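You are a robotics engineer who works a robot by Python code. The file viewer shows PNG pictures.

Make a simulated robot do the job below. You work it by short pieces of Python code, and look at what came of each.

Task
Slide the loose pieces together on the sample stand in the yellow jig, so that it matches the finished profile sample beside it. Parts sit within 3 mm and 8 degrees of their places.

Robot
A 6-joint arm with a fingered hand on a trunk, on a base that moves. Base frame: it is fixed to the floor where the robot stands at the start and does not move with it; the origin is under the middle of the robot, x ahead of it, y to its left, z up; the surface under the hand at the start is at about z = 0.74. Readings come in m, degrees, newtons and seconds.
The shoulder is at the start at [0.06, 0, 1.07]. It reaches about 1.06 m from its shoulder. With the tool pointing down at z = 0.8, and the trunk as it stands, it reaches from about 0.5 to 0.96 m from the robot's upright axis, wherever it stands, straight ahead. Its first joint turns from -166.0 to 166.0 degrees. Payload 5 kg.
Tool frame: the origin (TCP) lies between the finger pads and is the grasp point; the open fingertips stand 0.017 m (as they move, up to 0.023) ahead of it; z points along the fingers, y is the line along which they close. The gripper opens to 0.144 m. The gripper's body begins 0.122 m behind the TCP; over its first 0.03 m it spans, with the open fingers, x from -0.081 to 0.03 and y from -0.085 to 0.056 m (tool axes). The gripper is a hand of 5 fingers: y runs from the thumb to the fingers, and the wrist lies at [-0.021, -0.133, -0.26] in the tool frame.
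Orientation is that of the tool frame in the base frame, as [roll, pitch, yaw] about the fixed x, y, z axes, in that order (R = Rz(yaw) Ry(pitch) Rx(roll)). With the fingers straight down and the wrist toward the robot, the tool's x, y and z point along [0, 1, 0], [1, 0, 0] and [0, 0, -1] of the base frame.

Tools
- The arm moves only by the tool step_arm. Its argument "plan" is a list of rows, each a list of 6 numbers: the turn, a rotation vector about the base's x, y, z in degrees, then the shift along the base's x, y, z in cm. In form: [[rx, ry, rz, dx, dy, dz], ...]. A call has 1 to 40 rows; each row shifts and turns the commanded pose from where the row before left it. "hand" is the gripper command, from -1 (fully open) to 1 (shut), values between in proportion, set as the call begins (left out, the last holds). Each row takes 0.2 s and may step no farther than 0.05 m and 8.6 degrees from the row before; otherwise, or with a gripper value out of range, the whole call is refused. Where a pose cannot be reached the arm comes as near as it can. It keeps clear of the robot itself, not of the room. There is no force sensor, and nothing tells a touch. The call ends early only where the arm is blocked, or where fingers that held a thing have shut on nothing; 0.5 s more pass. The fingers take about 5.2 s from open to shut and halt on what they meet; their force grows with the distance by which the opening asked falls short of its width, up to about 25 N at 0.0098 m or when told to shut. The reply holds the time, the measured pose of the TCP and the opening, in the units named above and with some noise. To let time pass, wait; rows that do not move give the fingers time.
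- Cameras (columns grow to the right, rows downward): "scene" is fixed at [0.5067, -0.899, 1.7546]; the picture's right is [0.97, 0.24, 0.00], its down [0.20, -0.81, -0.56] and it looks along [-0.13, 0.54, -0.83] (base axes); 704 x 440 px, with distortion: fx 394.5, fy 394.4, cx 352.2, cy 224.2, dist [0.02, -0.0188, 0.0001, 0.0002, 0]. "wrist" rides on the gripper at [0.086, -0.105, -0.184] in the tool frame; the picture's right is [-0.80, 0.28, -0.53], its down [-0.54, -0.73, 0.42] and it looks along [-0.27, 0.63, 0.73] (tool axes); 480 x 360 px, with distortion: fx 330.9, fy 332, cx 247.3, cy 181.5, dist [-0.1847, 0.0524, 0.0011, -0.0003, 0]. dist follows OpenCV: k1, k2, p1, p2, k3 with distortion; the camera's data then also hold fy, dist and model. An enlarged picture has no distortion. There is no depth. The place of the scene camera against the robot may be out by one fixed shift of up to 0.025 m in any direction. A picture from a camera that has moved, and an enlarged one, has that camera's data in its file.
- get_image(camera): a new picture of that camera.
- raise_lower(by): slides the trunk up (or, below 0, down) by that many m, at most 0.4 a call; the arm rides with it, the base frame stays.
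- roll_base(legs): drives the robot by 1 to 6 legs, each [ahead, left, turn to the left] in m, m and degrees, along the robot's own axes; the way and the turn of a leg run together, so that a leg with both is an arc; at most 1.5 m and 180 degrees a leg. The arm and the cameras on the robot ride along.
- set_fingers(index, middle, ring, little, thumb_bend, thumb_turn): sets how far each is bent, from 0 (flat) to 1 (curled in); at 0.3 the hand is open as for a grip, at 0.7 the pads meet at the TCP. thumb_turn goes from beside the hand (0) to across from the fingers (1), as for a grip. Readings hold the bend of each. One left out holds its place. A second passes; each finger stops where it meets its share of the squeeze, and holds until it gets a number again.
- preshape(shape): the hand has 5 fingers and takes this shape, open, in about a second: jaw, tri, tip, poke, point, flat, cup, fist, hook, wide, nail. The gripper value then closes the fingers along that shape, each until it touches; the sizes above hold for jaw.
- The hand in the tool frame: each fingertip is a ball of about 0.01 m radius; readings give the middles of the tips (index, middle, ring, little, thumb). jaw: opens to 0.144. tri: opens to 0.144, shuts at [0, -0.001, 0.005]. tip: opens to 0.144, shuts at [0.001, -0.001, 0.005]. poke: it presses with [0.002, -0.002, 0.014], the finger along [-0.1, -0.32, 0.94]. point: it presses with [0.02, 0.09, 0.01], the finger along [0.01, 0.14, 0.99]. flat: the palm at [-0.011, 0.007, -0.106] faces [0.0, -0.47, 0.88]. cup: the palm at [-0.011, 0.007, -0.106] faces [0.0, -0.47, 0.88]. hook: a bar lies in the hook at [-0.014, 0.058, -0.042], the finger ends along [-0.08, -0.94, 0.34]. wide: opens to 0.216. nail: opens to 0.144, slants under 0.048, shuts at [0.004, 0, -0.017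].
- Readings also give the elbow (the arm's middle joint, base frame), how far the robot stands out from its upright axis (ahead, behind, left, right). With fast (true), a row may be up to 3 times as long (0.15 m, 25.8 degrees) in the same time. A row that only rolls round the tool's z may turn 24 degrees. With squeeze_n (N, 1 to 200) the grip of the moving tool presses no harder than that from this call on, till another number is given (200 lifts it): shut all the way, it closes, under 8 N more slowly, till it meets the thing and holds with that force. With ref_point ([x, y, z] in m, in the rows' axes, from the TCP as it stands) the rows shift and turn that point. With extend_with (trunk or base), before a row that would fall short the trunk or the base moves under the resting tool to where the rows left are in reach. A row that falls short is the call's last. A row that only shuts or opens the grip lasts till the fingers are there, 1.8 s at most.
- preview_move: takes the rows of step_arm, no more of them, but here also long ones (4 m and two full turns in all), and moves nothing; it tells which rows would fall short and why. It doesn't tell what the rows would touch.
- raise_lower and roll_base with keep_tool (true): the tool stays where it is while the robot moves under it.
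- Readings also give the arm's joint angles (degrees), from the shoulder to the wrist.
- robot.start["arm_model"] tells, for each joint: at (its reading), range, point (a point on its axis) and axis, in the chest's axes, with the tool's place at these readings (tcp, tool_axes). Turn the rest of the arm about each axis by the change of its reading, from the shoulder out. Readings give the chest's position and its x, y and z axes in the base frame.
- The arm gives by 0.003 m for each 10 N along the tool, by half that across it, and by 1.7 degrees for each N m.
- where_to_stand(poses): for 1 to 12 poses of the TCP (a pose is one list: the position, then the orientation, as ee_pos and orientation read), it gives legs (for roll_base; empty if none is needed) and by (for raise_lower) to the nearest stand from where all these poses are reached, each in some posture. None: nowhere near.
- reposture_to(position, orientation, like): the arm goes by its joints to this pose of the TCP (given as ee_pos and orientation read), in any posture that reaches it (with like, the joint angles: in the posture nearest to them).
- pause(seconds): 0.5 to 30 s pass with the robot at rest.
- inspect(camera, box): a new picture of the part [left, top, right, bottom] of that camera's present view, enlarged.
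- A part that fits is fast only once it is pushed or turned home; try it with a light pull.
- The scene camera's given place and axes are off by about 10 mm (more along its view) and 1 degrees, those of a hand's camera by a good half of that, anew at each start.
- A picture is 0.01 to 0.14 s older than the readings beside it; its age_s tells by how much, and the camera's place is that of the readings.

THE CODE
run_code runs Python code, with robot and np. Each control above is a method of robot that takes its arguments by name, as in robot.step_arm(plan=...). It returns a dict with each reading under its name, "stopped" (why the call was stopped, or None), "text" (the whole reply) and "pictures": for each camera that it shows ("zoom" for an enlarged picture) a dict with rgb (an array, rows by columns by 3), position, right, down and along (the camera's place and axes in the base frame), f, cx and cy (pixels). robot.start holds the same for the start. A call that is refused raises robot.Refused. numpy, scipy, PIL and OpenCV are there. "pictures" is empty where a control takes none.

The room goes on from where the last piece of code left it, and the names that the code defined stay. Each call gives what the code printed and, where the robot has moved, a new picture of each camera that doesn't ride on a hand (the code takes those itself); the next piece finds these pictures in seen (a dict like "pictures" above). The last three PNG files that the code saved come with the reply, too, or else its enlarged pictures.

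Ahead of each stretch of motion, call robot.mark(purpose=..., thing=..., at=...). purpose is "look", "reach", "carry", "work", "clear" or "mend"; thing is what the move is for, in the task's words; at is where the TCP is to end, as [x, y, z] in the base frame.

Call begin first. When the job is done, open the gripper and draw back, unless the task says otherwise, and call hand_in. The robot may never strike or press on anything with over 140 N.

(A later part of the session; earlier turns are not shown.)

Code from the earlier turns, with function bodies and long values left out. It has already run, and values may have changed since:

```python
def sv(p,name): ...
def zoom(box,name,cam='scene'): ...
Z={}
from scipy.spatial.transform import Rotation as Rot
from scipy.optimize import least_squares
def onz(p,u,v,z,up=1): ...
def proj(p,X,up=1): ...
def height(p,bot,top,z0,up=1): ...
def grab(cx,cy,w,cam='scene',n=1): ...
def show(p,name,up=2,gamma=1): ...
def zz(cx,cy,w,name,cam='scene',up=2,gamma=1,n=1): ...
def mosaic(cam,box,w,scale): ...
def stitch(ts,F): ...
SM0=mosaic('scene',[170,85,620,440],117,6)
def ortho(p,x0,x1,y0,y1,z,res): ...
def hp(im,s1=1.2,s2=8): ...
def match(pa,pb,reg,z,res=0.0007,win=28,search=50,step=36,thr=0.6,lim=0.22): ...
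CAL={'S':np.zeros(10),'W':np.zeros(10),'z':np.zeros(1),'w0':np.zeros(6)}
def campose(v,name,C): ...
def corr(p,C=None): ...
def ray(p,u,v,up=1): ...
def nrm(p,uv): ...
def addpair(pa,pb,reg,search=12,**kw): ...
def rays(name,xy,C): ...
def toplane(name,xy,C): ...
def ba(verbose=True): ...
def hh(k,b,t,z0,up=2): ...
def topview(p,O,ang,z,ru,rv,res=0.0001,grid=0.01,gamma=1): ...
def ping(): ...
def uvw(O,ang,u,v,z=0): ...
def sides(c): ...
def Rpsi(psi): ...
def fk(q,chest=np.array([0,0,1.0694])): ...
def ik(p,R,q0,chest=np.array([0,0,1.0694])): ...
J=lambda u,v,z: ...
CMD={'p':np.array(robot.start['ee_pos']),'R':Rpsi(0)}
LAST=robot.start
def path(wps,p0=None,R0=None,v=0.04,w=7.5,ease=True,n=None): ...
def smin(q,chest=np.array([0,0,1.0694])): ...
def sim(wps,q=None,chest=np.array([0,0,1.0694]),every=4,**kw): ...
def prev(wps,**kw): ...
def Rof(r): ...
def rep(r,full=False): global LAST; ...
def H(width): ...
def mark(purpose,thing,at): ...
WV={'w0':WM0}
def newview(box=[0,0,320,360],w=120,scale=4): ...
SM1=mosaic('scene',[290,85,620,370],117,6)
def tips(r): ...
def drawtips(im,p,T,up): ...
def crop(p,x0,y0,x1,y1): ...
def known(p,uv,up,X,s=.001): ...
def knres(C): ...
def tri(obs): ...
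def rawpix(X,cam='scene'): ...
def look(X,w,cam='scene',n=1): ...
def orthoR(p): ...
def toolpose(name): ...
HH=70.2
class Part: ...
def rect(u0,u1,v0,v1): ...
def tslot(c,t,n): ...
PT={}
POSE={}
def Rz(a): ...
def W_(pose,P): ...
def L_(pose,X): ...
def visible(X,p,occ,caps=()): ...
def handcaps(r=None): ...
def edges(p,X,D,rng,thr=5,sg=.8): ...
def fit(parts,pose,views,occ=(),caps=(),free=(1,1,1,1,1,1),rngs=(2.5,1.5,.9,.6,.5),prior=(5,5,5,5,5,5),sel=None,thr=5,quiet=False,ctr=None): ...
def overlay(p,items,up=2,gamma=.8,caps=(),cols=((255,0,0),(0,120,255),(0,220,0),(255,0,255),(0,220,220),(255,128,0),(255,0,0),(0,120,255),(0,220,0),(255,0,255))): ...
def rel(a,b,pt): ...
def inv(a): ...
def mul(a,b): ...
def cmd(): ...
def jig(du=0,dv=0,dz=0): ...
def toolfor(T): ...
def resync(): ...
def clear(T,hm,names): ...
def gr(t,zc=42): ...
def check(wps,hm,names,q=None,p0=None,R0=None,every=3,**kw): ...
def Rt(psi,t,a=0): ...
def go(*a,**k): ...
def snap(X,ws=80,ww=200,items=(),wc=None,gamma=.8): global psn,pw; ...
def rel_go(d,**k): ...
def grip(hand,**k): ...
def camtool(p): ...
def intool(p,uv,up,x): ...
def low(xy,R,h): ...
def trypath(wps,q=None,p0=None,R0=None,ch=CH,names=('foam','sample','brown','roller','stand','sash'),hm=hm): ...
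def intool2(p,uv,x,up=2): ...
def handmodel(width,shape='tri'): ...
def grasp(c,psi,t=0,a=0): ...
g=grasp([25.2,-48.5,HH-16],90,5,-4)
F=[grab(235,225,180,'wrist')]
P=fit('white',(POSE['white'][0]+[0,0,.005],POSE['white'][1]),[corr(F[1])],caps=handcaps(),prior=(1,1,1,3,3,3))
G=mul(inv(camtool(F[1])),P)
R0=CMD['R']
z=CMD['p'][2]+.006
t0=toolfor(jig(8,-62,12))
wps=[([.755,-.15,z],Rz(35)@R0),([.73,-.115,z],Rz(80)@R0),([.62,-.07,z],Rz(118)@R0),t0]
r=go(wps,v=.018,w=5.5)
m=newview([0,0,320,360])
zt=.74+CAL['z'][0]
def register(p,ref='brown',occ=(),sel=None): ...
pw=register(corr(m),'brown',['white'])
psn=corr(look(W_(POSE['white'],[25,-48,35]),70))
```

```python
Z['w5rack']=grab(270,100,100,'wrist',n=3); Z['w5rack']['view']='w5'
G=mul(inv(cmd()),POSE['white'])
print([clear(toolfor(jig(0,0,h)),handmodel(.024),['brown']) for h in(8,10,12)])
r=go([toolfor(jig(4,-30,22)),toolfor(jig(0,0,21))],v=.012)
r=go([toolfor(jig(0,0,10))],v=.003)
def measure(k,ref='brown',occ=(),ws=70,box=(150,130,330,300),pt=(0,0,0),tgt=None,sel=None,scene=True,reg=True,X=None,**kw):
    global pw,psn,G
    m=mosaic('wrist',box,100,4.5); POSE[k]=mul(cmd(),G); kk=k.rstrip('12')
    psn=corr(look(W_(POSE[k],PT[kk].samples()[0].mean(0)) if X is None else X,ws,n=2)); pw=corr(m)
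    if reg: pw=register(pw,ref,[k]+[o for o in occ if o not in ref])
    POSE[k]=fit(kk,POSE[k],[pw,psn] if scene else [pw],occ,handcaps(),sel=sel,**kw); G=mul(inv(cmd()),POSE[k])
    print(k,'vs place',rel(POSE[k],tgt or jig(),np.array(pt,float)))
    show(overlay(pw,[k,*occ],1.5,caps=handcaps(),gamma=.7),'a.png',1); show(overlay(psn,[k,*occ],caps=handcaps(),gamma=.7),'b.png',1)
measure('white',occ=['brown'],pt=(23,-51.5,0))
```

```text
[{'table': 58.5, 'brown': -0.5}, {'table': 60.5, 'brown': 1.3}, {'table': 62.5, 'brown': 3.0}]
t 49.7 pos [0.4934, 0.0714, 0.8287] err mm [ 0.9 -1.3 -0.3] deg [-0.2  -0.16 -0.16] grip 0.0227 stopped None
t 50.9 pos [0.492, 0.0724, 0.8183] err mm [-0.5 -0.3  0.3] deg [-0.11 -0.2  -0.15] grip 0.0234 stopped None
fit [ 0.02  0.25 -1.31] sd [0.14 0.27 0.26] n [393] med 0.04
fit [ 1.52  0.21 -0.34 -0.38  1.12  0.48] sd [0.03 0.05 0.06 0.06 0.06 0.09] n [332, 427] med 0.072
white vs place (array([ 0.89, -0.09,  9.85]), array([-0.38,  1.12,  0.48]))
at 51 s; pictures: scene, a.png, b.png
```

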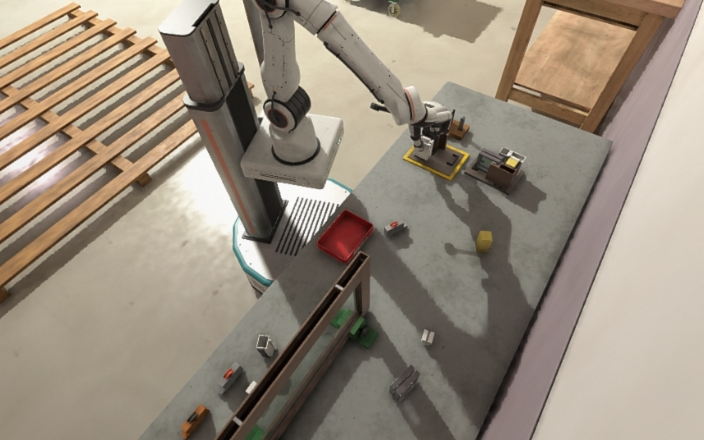

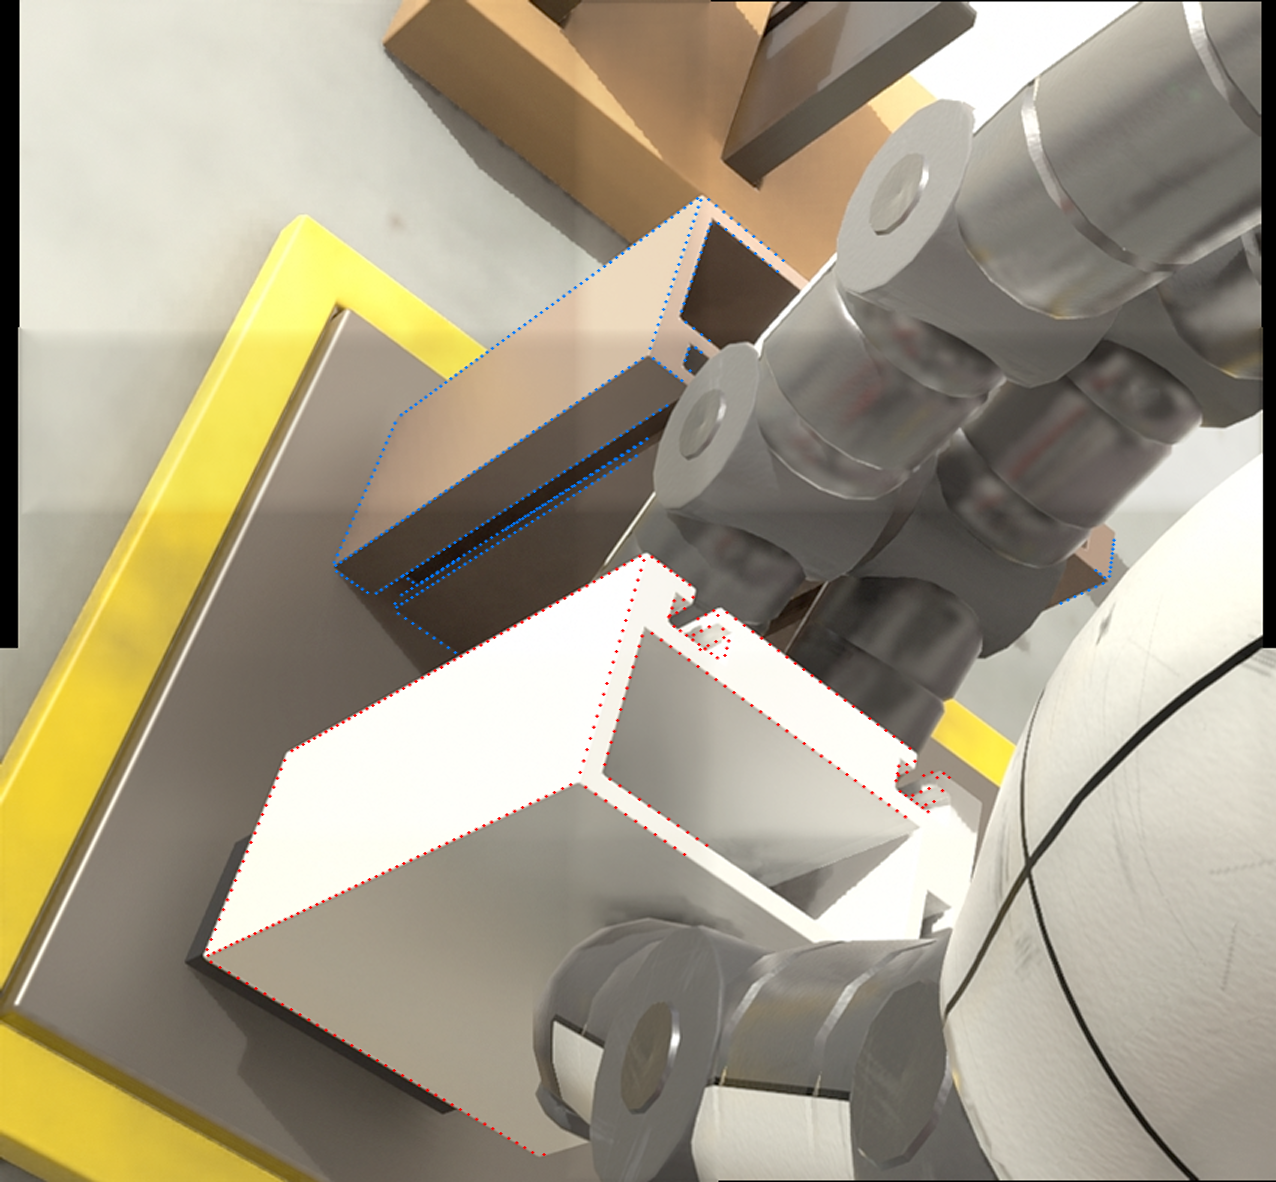

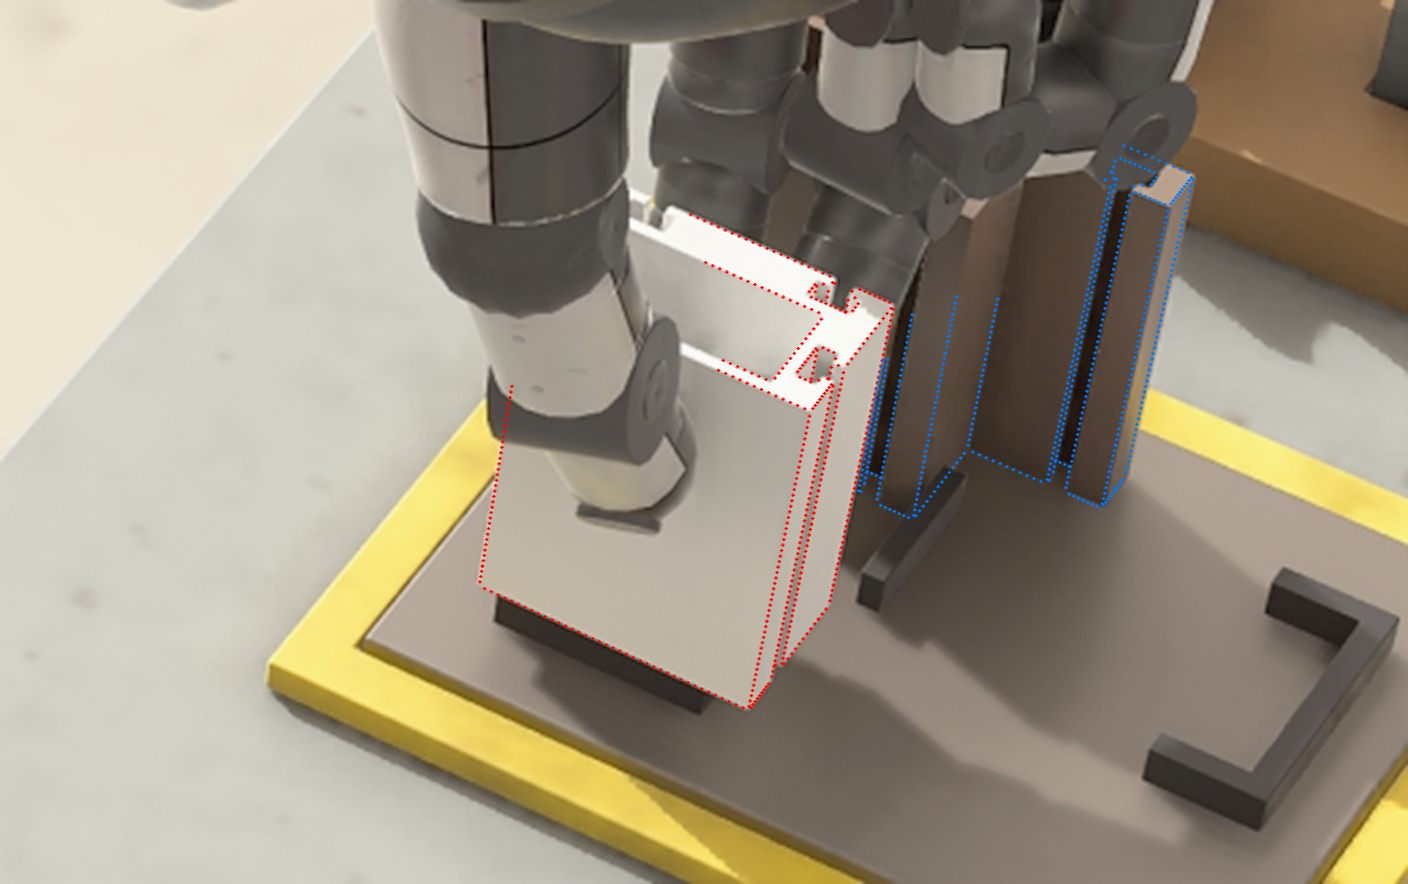

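```python
def jmove(du,dv,dz,**k): return go([(CMD['p']+POSE['brown'][1]@np.array([du,dv,dz])*1e-3,None)],**k)
jmove(-1.6,-.2,-1.3,v=.001)
grip(H(.034))
G=mul(inv(cmd()),jig())
measure('white',occ=['brown'],pt=(23,-51.5,0))
```

```text
t 51.6 pos [0.4904, 0.0734, 0.8166] err mm [-0.5  0.3 -0.1] deg [ 0.02 -0.14  0.06] grip 0.0234 stopped None
t 52.9 pos [0.4913, 0.0723, 0.8166] err mm [ 0.4 -0.8 -0.1] deg [ 0.13 -0.4   0.08] grip 0.0317 stopped None
[[0.0118, 0.0249, 0.0064], [-0.0132, 0.0259, 0.0062], [-0.0345, -0.0064, -0.0938], [-0.0537, -0.0085, -0.1003], [-0.0008, -0.0291, 0.0038]] [0.61, 0.61, 1.0, 1.0, 0.61, 1.0]
fit [-0.89  0.49 -1.17] sd [0.15 0.29 0.26] n [378] med 0.055
fit [ 0.32 -0.04 -0.06  0.14 -0.05 -0.24] sd [0.03 0.05 0.06 0.07 0.05 0.08] n [360, 430] med 0.08
white vs place (array([ 0.33,  0.07, -0.08]), array([ 0.14, -0.05, -0.24]))
at 53 s; pictures: scene, a.png, b.png
```

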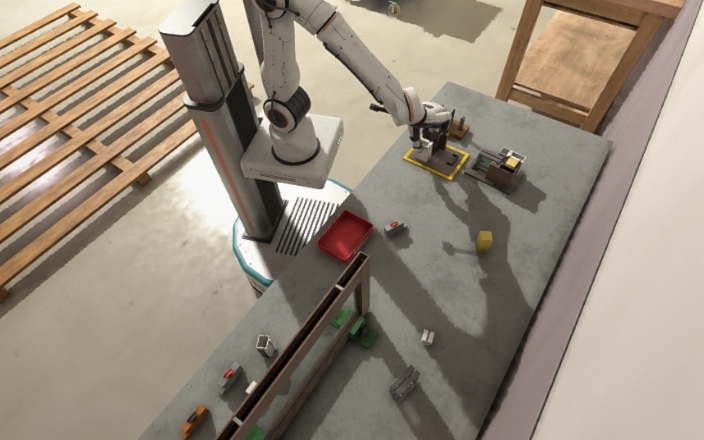

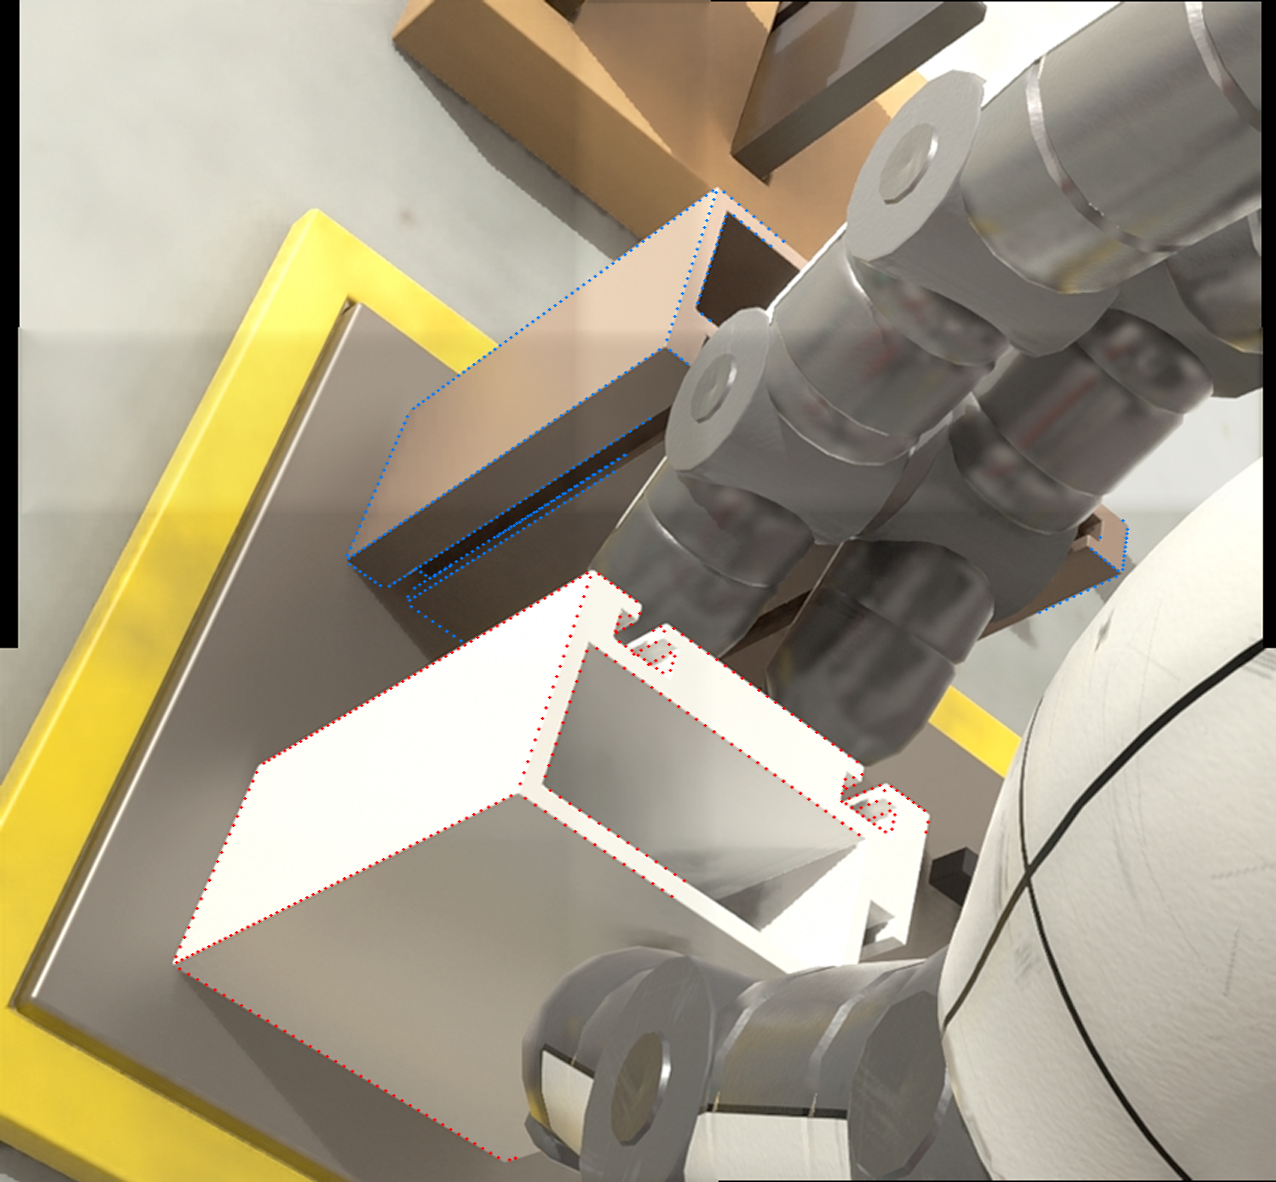

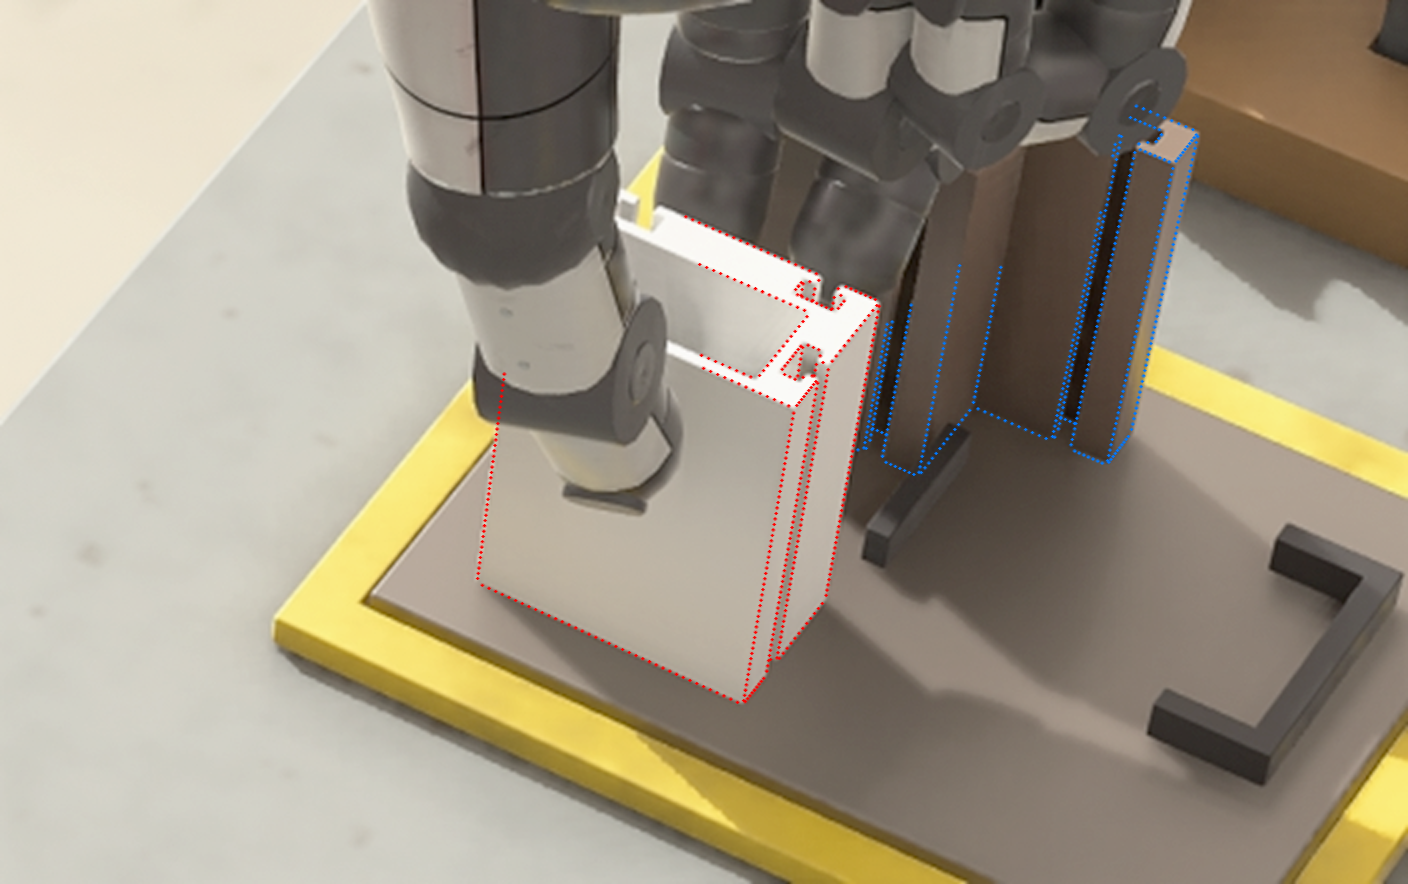

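```python
ping()
PT['strip']=Part().cbox(5.5,12.3,2.75,5.35,0,HH,.9,1.8).cbox(5.5,12.3,-39.45,-36.85,0,HH,.9,1.8).cbox(7.7,10.1,-37.6,3.5,0,HH,.8,1.8)
PT['gasket']=Part().cbox(65.4,72.2,22.65,25.25,0,HH,.9,1.8).cbox(67.6,70,18.6,23.4,0,HH,.8,1.8).cbox(61.8,75.8,12,19.4,0,HH,.9,1.8)
PT['rack']=Part().cbox(0,122,0,64,0,19)
pr=corr(Z['rack']); p5=corr(WV['w5']); pz=corr(Z['w5rack'])
def T2(a,b): X,e=tri([(pr,a,2),(p5,b,1)]); print(L_(jig(),X).round(1),round(e*1e3,2)); return X
a1,b1=T2((463,207),(1222,404)),T2((589,60),(1248,335)); a2,b2=T2((722,310),(1327,509)),T2((842,159),(1345,439)); g1=T2((1033,350),(1428,578))
r0=T2((293,481),(1053,494)); r1=T2((574,283),(1108,390)); r2=onz(pr,998,771,r0[2],2); sides(np.array([r1,r0,r2]))
R=POSE['brown'][1]
for k,c in(('strip1',(a1+b1)/2),('strip2',(a2+b2)/2)):
    POSE[k]=fit('strip',(c-R@np.array([8.9,-17.05,HH])*1e-3,R),[pr,pz],sel=lambda P,D:P[:,2]>16,rngs=(1.2,.8,.5,.4)); print(rel(POSE[k],jig(),np.array([8.9,-17.05,HH])))
POSE['gasket']=fit('gasket',(g1-R@np.array([68.8,15.7,HH])*1e-3,R),[pr,pz],sel=lambda P,D:P[:,2]>16,rngs=(1.2,.8,.5,.4)); print(rel(POSE['gasket'],jig(),np.array([68.8,15.7,HH])))
show(overlay(pr,['strip1','strip2','gasket'],2,.6),'a.png',1); show(overlay(pz,['strip1','strip2','gasket'],3,.6),'b.png',1)
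```

```text
[ -9.5 111.8  64.7] 0.8
[ -9.6 155.   64.7] 0.09
[ 35.7 112.8  64.5] 0.32
[ 35.7 154.5  65.1] 0.2
[ 81.1 129.6  65. ] 0.53
[-25.4  98.9  10.7] 0.08
[-18.9 190.6  -6.7] 3.64
   93.6 -114.9   126.5 -20.4   151.6 122.0
fit [ 0.56 -0.74  0.84  0.31  0.06 -0.02] sd [0.02 0.08 0.13 0.25 0.08 0.07] n [213, 202] med 0.064
(array([-17.83, 149.58,  -4.66]), array([ 0.31,  0.06, -0.02]))
fit [ 0.3  -0.91  0.47  0.21 -0.01 -0.  ] sd [0.02 0.07 0.08 0.24 0.08 0.07] n [219, 245] med 0.064
(array([ 27.08, 149.71,  -4.92]), array([ 0.21, -0.01, -0.  ]))
fit [-0.12  0.13  0.05 -0.19  0.04  0.21] sd [0.06 0.11 0.14 0.38 0.15 0.64] n [178, 152] med 0.081
(array([ 12.17, 114.1 ,  -5.13]), array([-0.19,  0.04,  0.21]))
at 53 s; pictures: a.png, b.png
```

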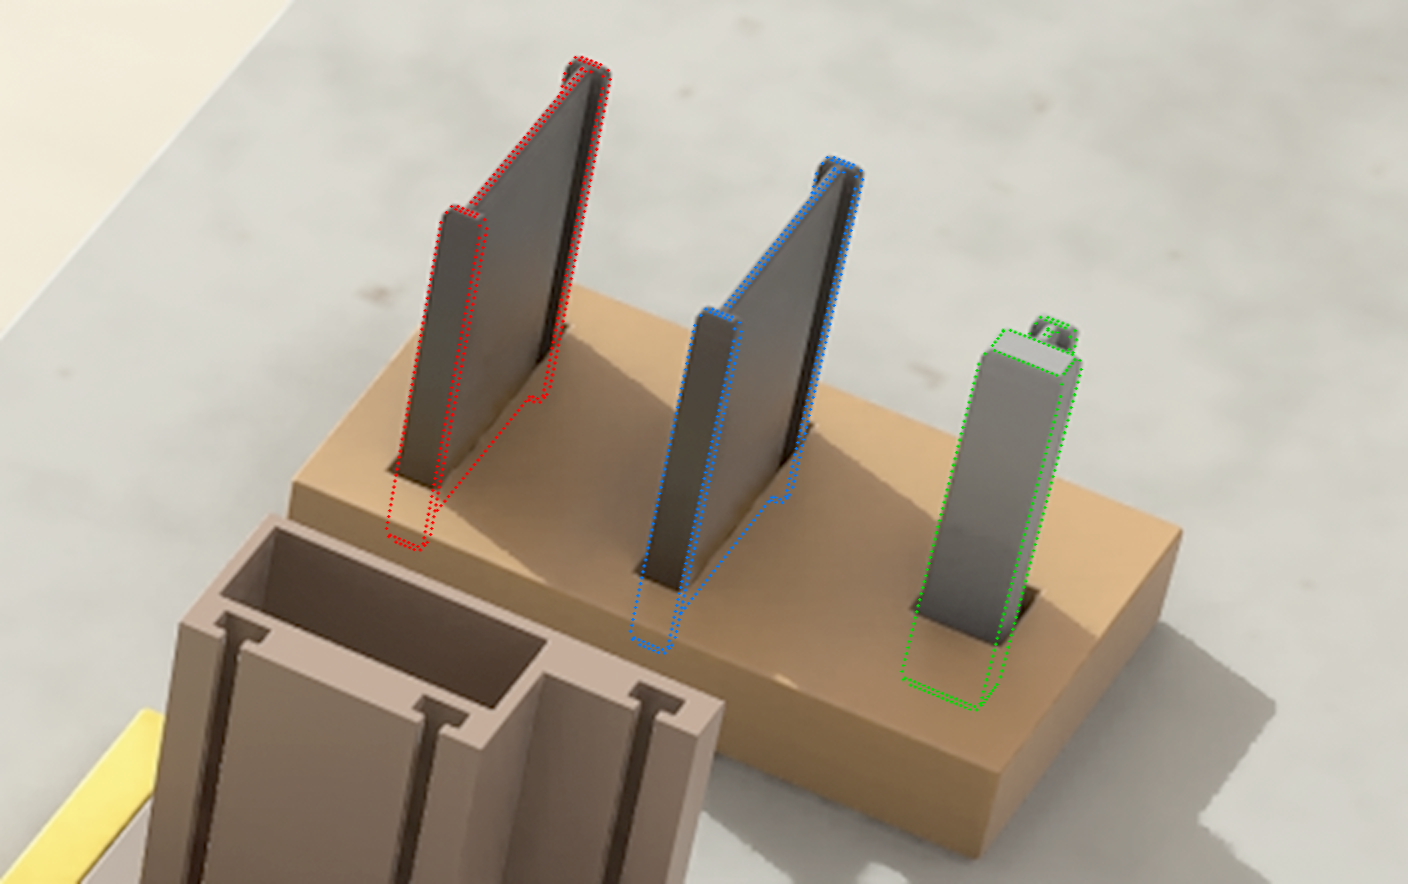

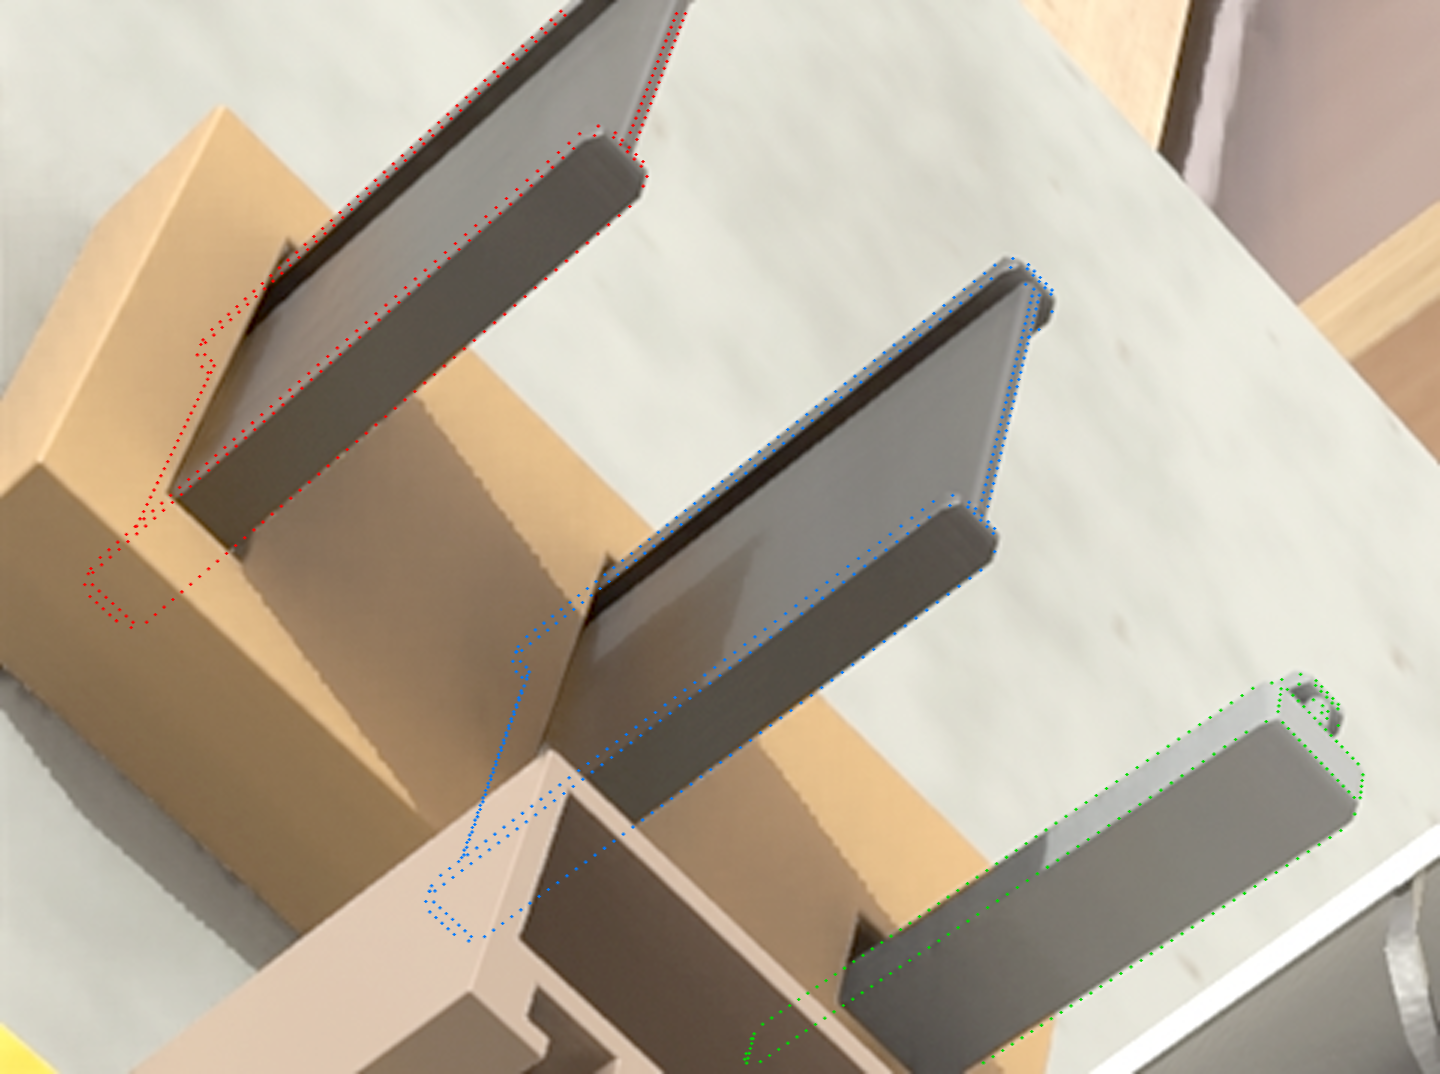

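```python
PSI=np.degrees(np.arctan2(POSE['brown'][1][1,0],POSE['brown'][1][0,0])); print(PSI)
POSE['white']=(W_(jig(),[.33,.07,0])+POSE['brown'][1]@((np.eye(3)-Rz(-.24))@np.array([23,-51.5,0])*1e-3),POSE['brown'][1]@Rz(-.24))
for k in('strip1','strip2','gasket'):
    c=np.array([68.8,15.7,50]) if k=='gasket' else np.array([8.9,-17.05,50]); X=W_(POSE[k],c); X[2]=zt+.0035+.05; POSE[k]=(X-POSE['brown'][1]@c*1e-3,POSE['brown'][1])
POSE['rack']=(W_(jig(),[-25.4,98.9,-8.5]),POSE['brown'][1]); PT['rack']=Part().cbox(0,126.3,0,67,0,19.2)
g=grasp([68.8,15.7,HH-18],0); Tp=mul(POSE['gasket'],g)
w1=[(CMD['p']+[0,0,.025],None),(W_(jig(),[45,0,122]),Rt(40,0))]
w2=[(W_(jig(),[80,80,118]),Rt(2,0)),(Tp[0]+[0,0,.04],Tp[1])]
print(trypath(w1+w2,names=('brown','white','strip1','strip2','gasket'),hm=handmodel(.034,'tip')),clear(Tp,handmodel(.026,'tip'),['strip2']))
mark('clear','white inner shell (loose piece)',w1[-1][0])
go(w1,v=.02,w=6)
mark('reach','grey gasket (loose piece)',Tp[0])
r=rep(robot.preshape(shape='tip')); print(r['fingertips'])
r=go(w2,hand=H(.026),v=.009,w=3.2); print(r['fingertips'],r['bend'])
m=newview([60,90,340,360]); addpair(m,SM0,(0.3,0.95,-0.05,0.55),search=10,step=20); ba()
pw=corr(m); im=overlay(pw,['gasket','strip1','strip2','rack','brown'],1,caps=handcaps()); drawtips(im,pw,tips(LAST)[[0,4]],1); show(im,'a.png',1)
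psn=corr(look(CMD['p']-[0,0,.02],90)); im=overlay(psn,['gasket','strip1','strip2','rack','brown','white'],caps=handcaps()); drawtips(im,psn,tips(LAST)[[0,4]],2); show(im,'b.png',1)
```

```text
-20.83367459435191
(array([-31.,  12.,   0., 110., -57.,  49.,  69.]), np.float64(0.17), 24, {'brown': 31.9, 'white': 30.0, 'strip2': 14.8, 'gasket': 18.7}) {'table': 44.4, 'strip2': -2.3}
t 54.9 pos [0.5265, 0.1103, 0.8688] err mm [ 0.7  0.2 -1.5] deg [-0.22 -0.05  0.2 ] grip 0.0346 stopped None
t 55.8 pos [0.5262, 0.1103, 0.8688] err mm [ 0.4  0.2 -1.5] deg [-0.16 -0.27  0.3 ] grip 0.1318 stopped None
[[0.0011, 0.0807, 0.0039], [-0.0135, -0.0055, -0.065], [-0.0364, -0.0104, -0.0799], [-0.052, -0.0107, -0.088], [0.0019, -0.0813, 0.0032]]
t 60.4 pos [0.6061, 0.2182, 0.8404] err mm [ 0.1 -0.2  0.1] deg [-0.06  0.13  0.13] grip 0.0277 stopped None
[[0.0037, 0.022, 0.0062], [-0.0158, -0.0043, -0.0658], [-0.0351, -0.0098, -0.0782], [-0.0514, -0.0129, -0.0877], [0.0003, -0.0252, 0.0047]] [0.63, 0.93, 0.95, 0.96, 0.63, 1.0]
w6 S 94 offset mm [ 1.8237 -0.4542  0.    ]
S [12.22  2.64 -6.76 -0.1  -1.72  1.08 -0.6  -0.24 -1.14 -0.72] ('+-', array([1.41, 1.84, 4.32, 0.15, 0.1 , 0.06, 3.52, 0.91, 2.13, 2.83]))
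W [ -6.61  -0.1  -16.25  -0.11   0.46  -0.27  -1.36   0.46  -0.92   0.91] ('+-', array([0.76, 0.68, 1.46, 0.12, 0.13, 0.08, 2.88, 1.65, 2.68, 2.  ]))
z [-0.26] ('+-', array([0.62]))
w0 [-0.38  0.14 -0.37 -0.02  0.01  0.01] 
w1 [-0.77 -0.19 -0.67  0.04 -0.02 -0.04] 
w2 [-0.7   0.41 -0.29  0.03  0.03  0.02] 
w3 [ 0.14 -0.43 -0.2  -0.02  0.02  0.  ] 
w4 [ 0.45  0.3   0.32  0.02 -0.03  0.04] 
w5 [-0.36  0.94  0.34 -0.09 -0.01 -0.07] 
w6 [ 0.11  0.04  0.79 -0.03 -0.11  0.02] 
{('w0', 'S'): 0.11, ('w1', 'S'): 0.11, ('w2', 'S'): 0.2, ('w3', 'S'): 0.17, ('w4', 'S'): 0.16, ('w5', 'S'): 0.15, ('w6', 'S'): 0.15}
at 60 s; pictures: scene, a.png, b.png
```

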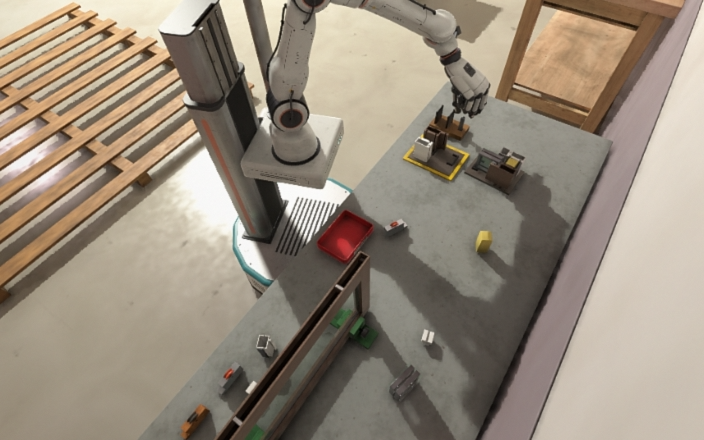

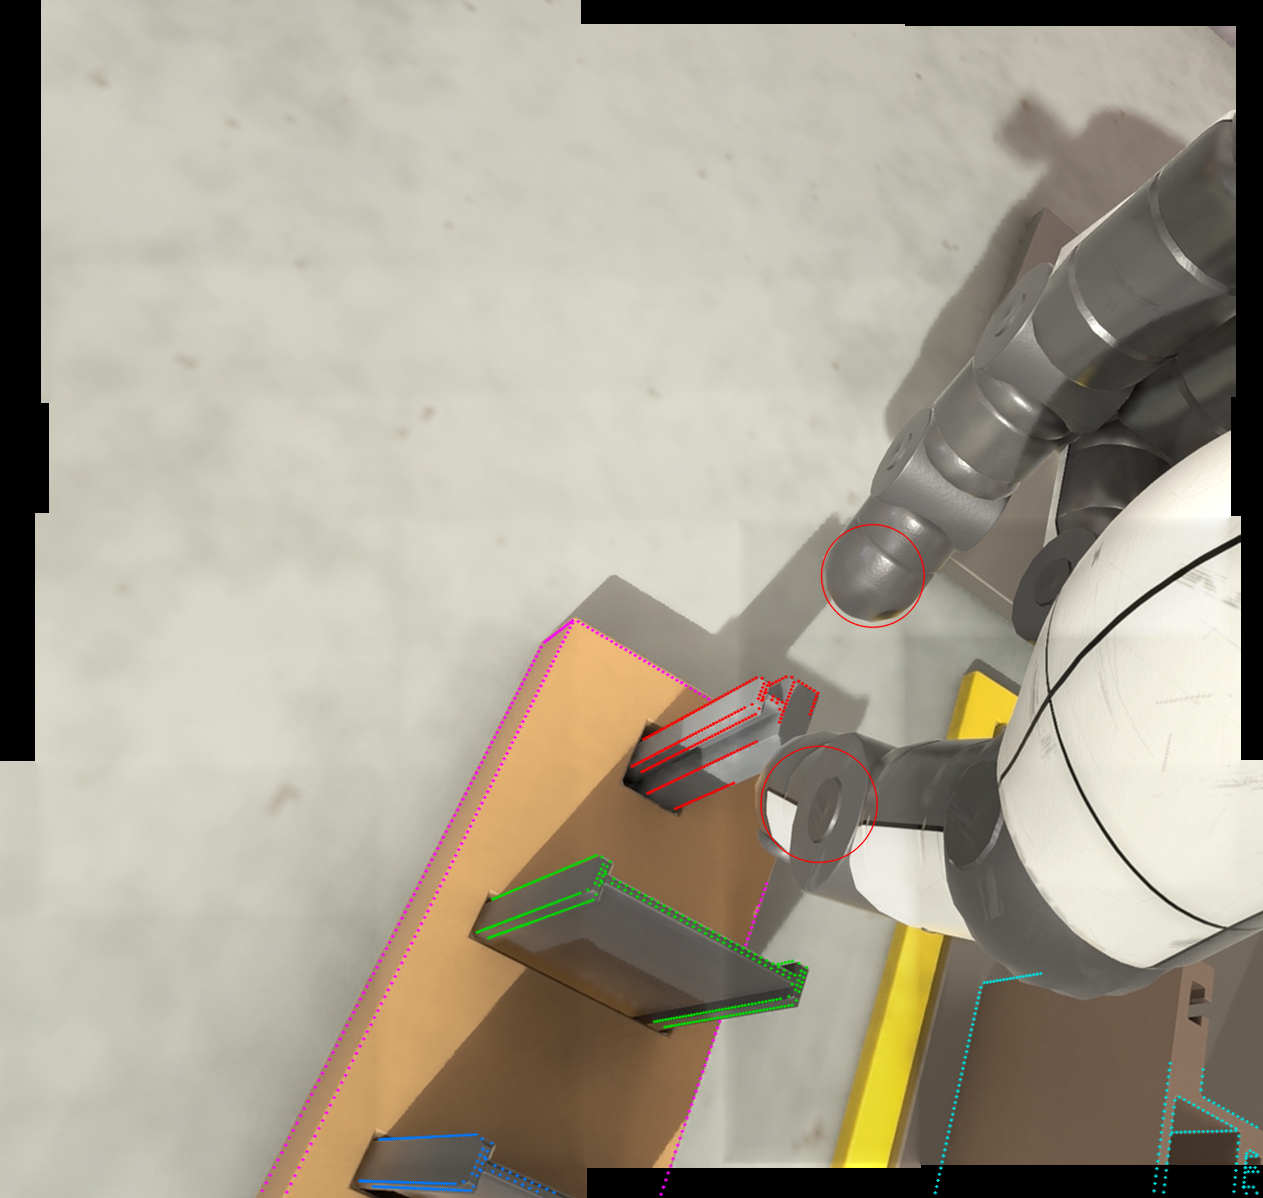

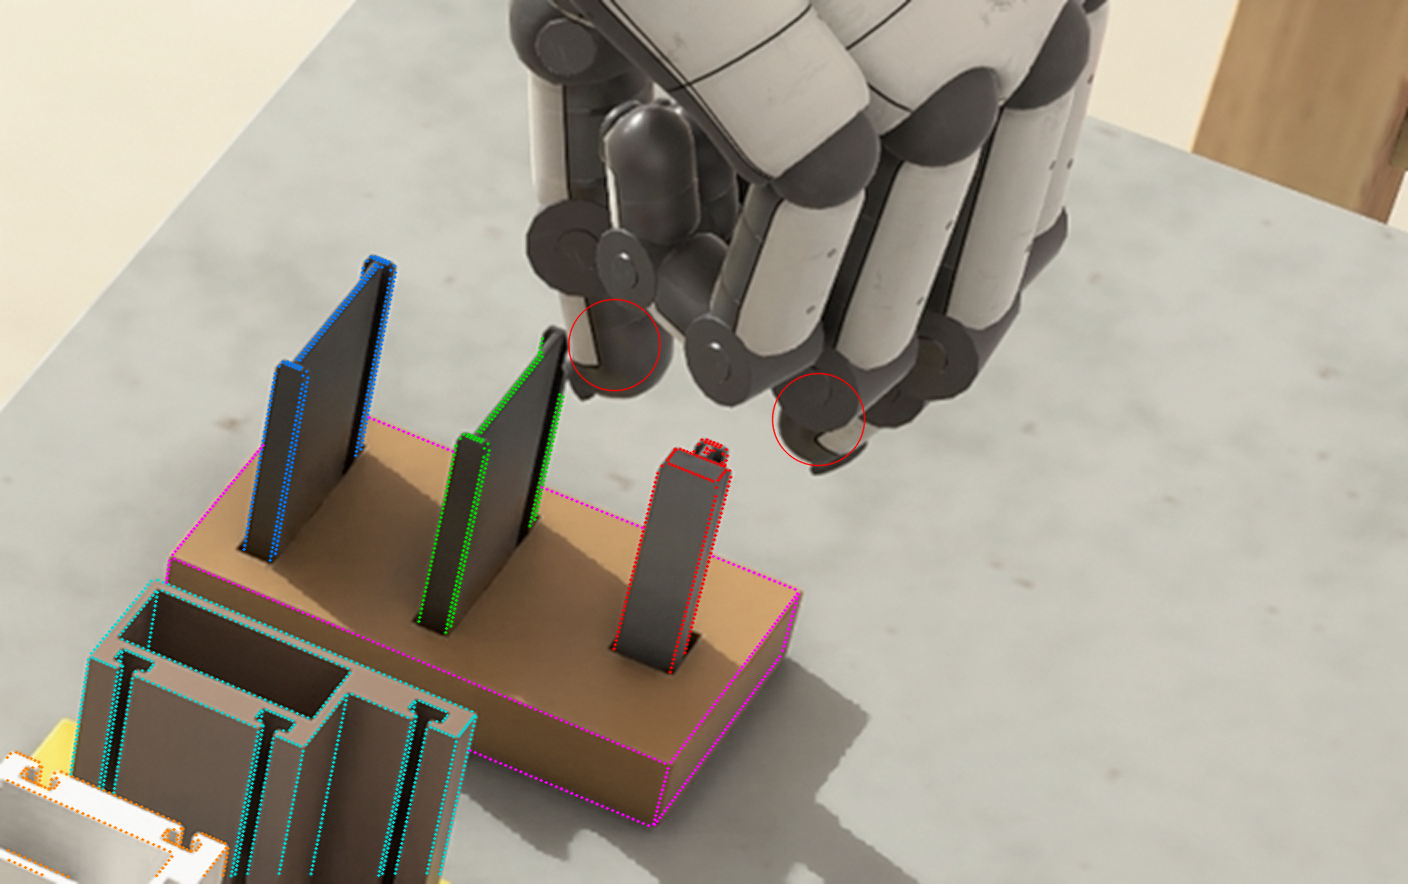

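```python
pz=grab(255,222,96,'wrist',n=3); pz['view']='w6'; pz=corr(pz); ps2=corr(look(CMD['p']-[0,0,.005],40,n=3))
def ballfit(X,r,views,sel):
    X=np.array(X)
    for rg in(2.5,1.5,1,.7):
        ob=[]
        for p,(a0,a1) in zip(views,sel):
            d=X-p['position']; L=np.linalg.norm(d); d/=L; e1=p['right']-d*(p['right']@d); e1/=np.linalg.norm(e1); e2=np.cross(d,e1)
            a=np.radians(np.arange(a0,a1,4)); N=np.outer(np.cos(a),e1)+np.outer(np.sin(a),e2); sc=p['f']/L*1e-3
            e,n,ok,mg=edges(p,X+r*N,np.cross(d,N),max(rg*sc,1.5),8); ob.append((p,N[ok],e[ok],n[ok],sc))
        s=least_squares(lambda x:np.concatenate([((proj(p,X+x*1e-3+r*N)-e)*n).sum(1)/sc for p,N,e,n,sc in ob]),np.zeros(3),loss='cauchy',f_scale=.3); X=X+s.x*1e-3
    return X
T=tips(LAST); Xi=ballfit(T[0],.0098,[pz,ps2],[(30,210),(100,200)]); Xt=ballfit(T[4],.0108,[pz,ps2],[(170,260),(-10,100)])
a,R=toolpose('w6'); print('tool',R.T@(Xi-a)*1e3,R.T@(Xt-a)*1e3,'cmd frame',L_(cmd(),Xi),L_(cmd(),Xt),'gasket',L_(POSE['gasket'],Xi),L_(POSE['gasket'],Xt))
im=show(pz,None,3,.7); drawtips(im,pz,[Xi,Xt],3); show(im,'a.png',1); im=show(ps2,None,2,.7); drawtips(im,ps2,[Xi,Xt],2); show(im,'b.png',1)
P=fit('gasket',POSE['gasket'],[pw,psn],['rack'],handcaps(),free=(1,1,1,0,0,1),rngs=(1,.6,.4))
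```

```text
tool [ 3.7185 22.2998  5.1011] [ -0.2046 -23.6614   4.3804] cmd frame [ 3.9977 22.9703  5.2041] [  0.0159 -22.9852   4.4457] gasket [92.2703 19.6977 91.7959] [46.3148 15.7159 92.5543]
fit [-0.01 -0.35  0.22  0.32] sd [0.06 0.07 0.12 0.42] n [221, 170] med 0.109
at 60 s; pictures: a.png, b.png
```

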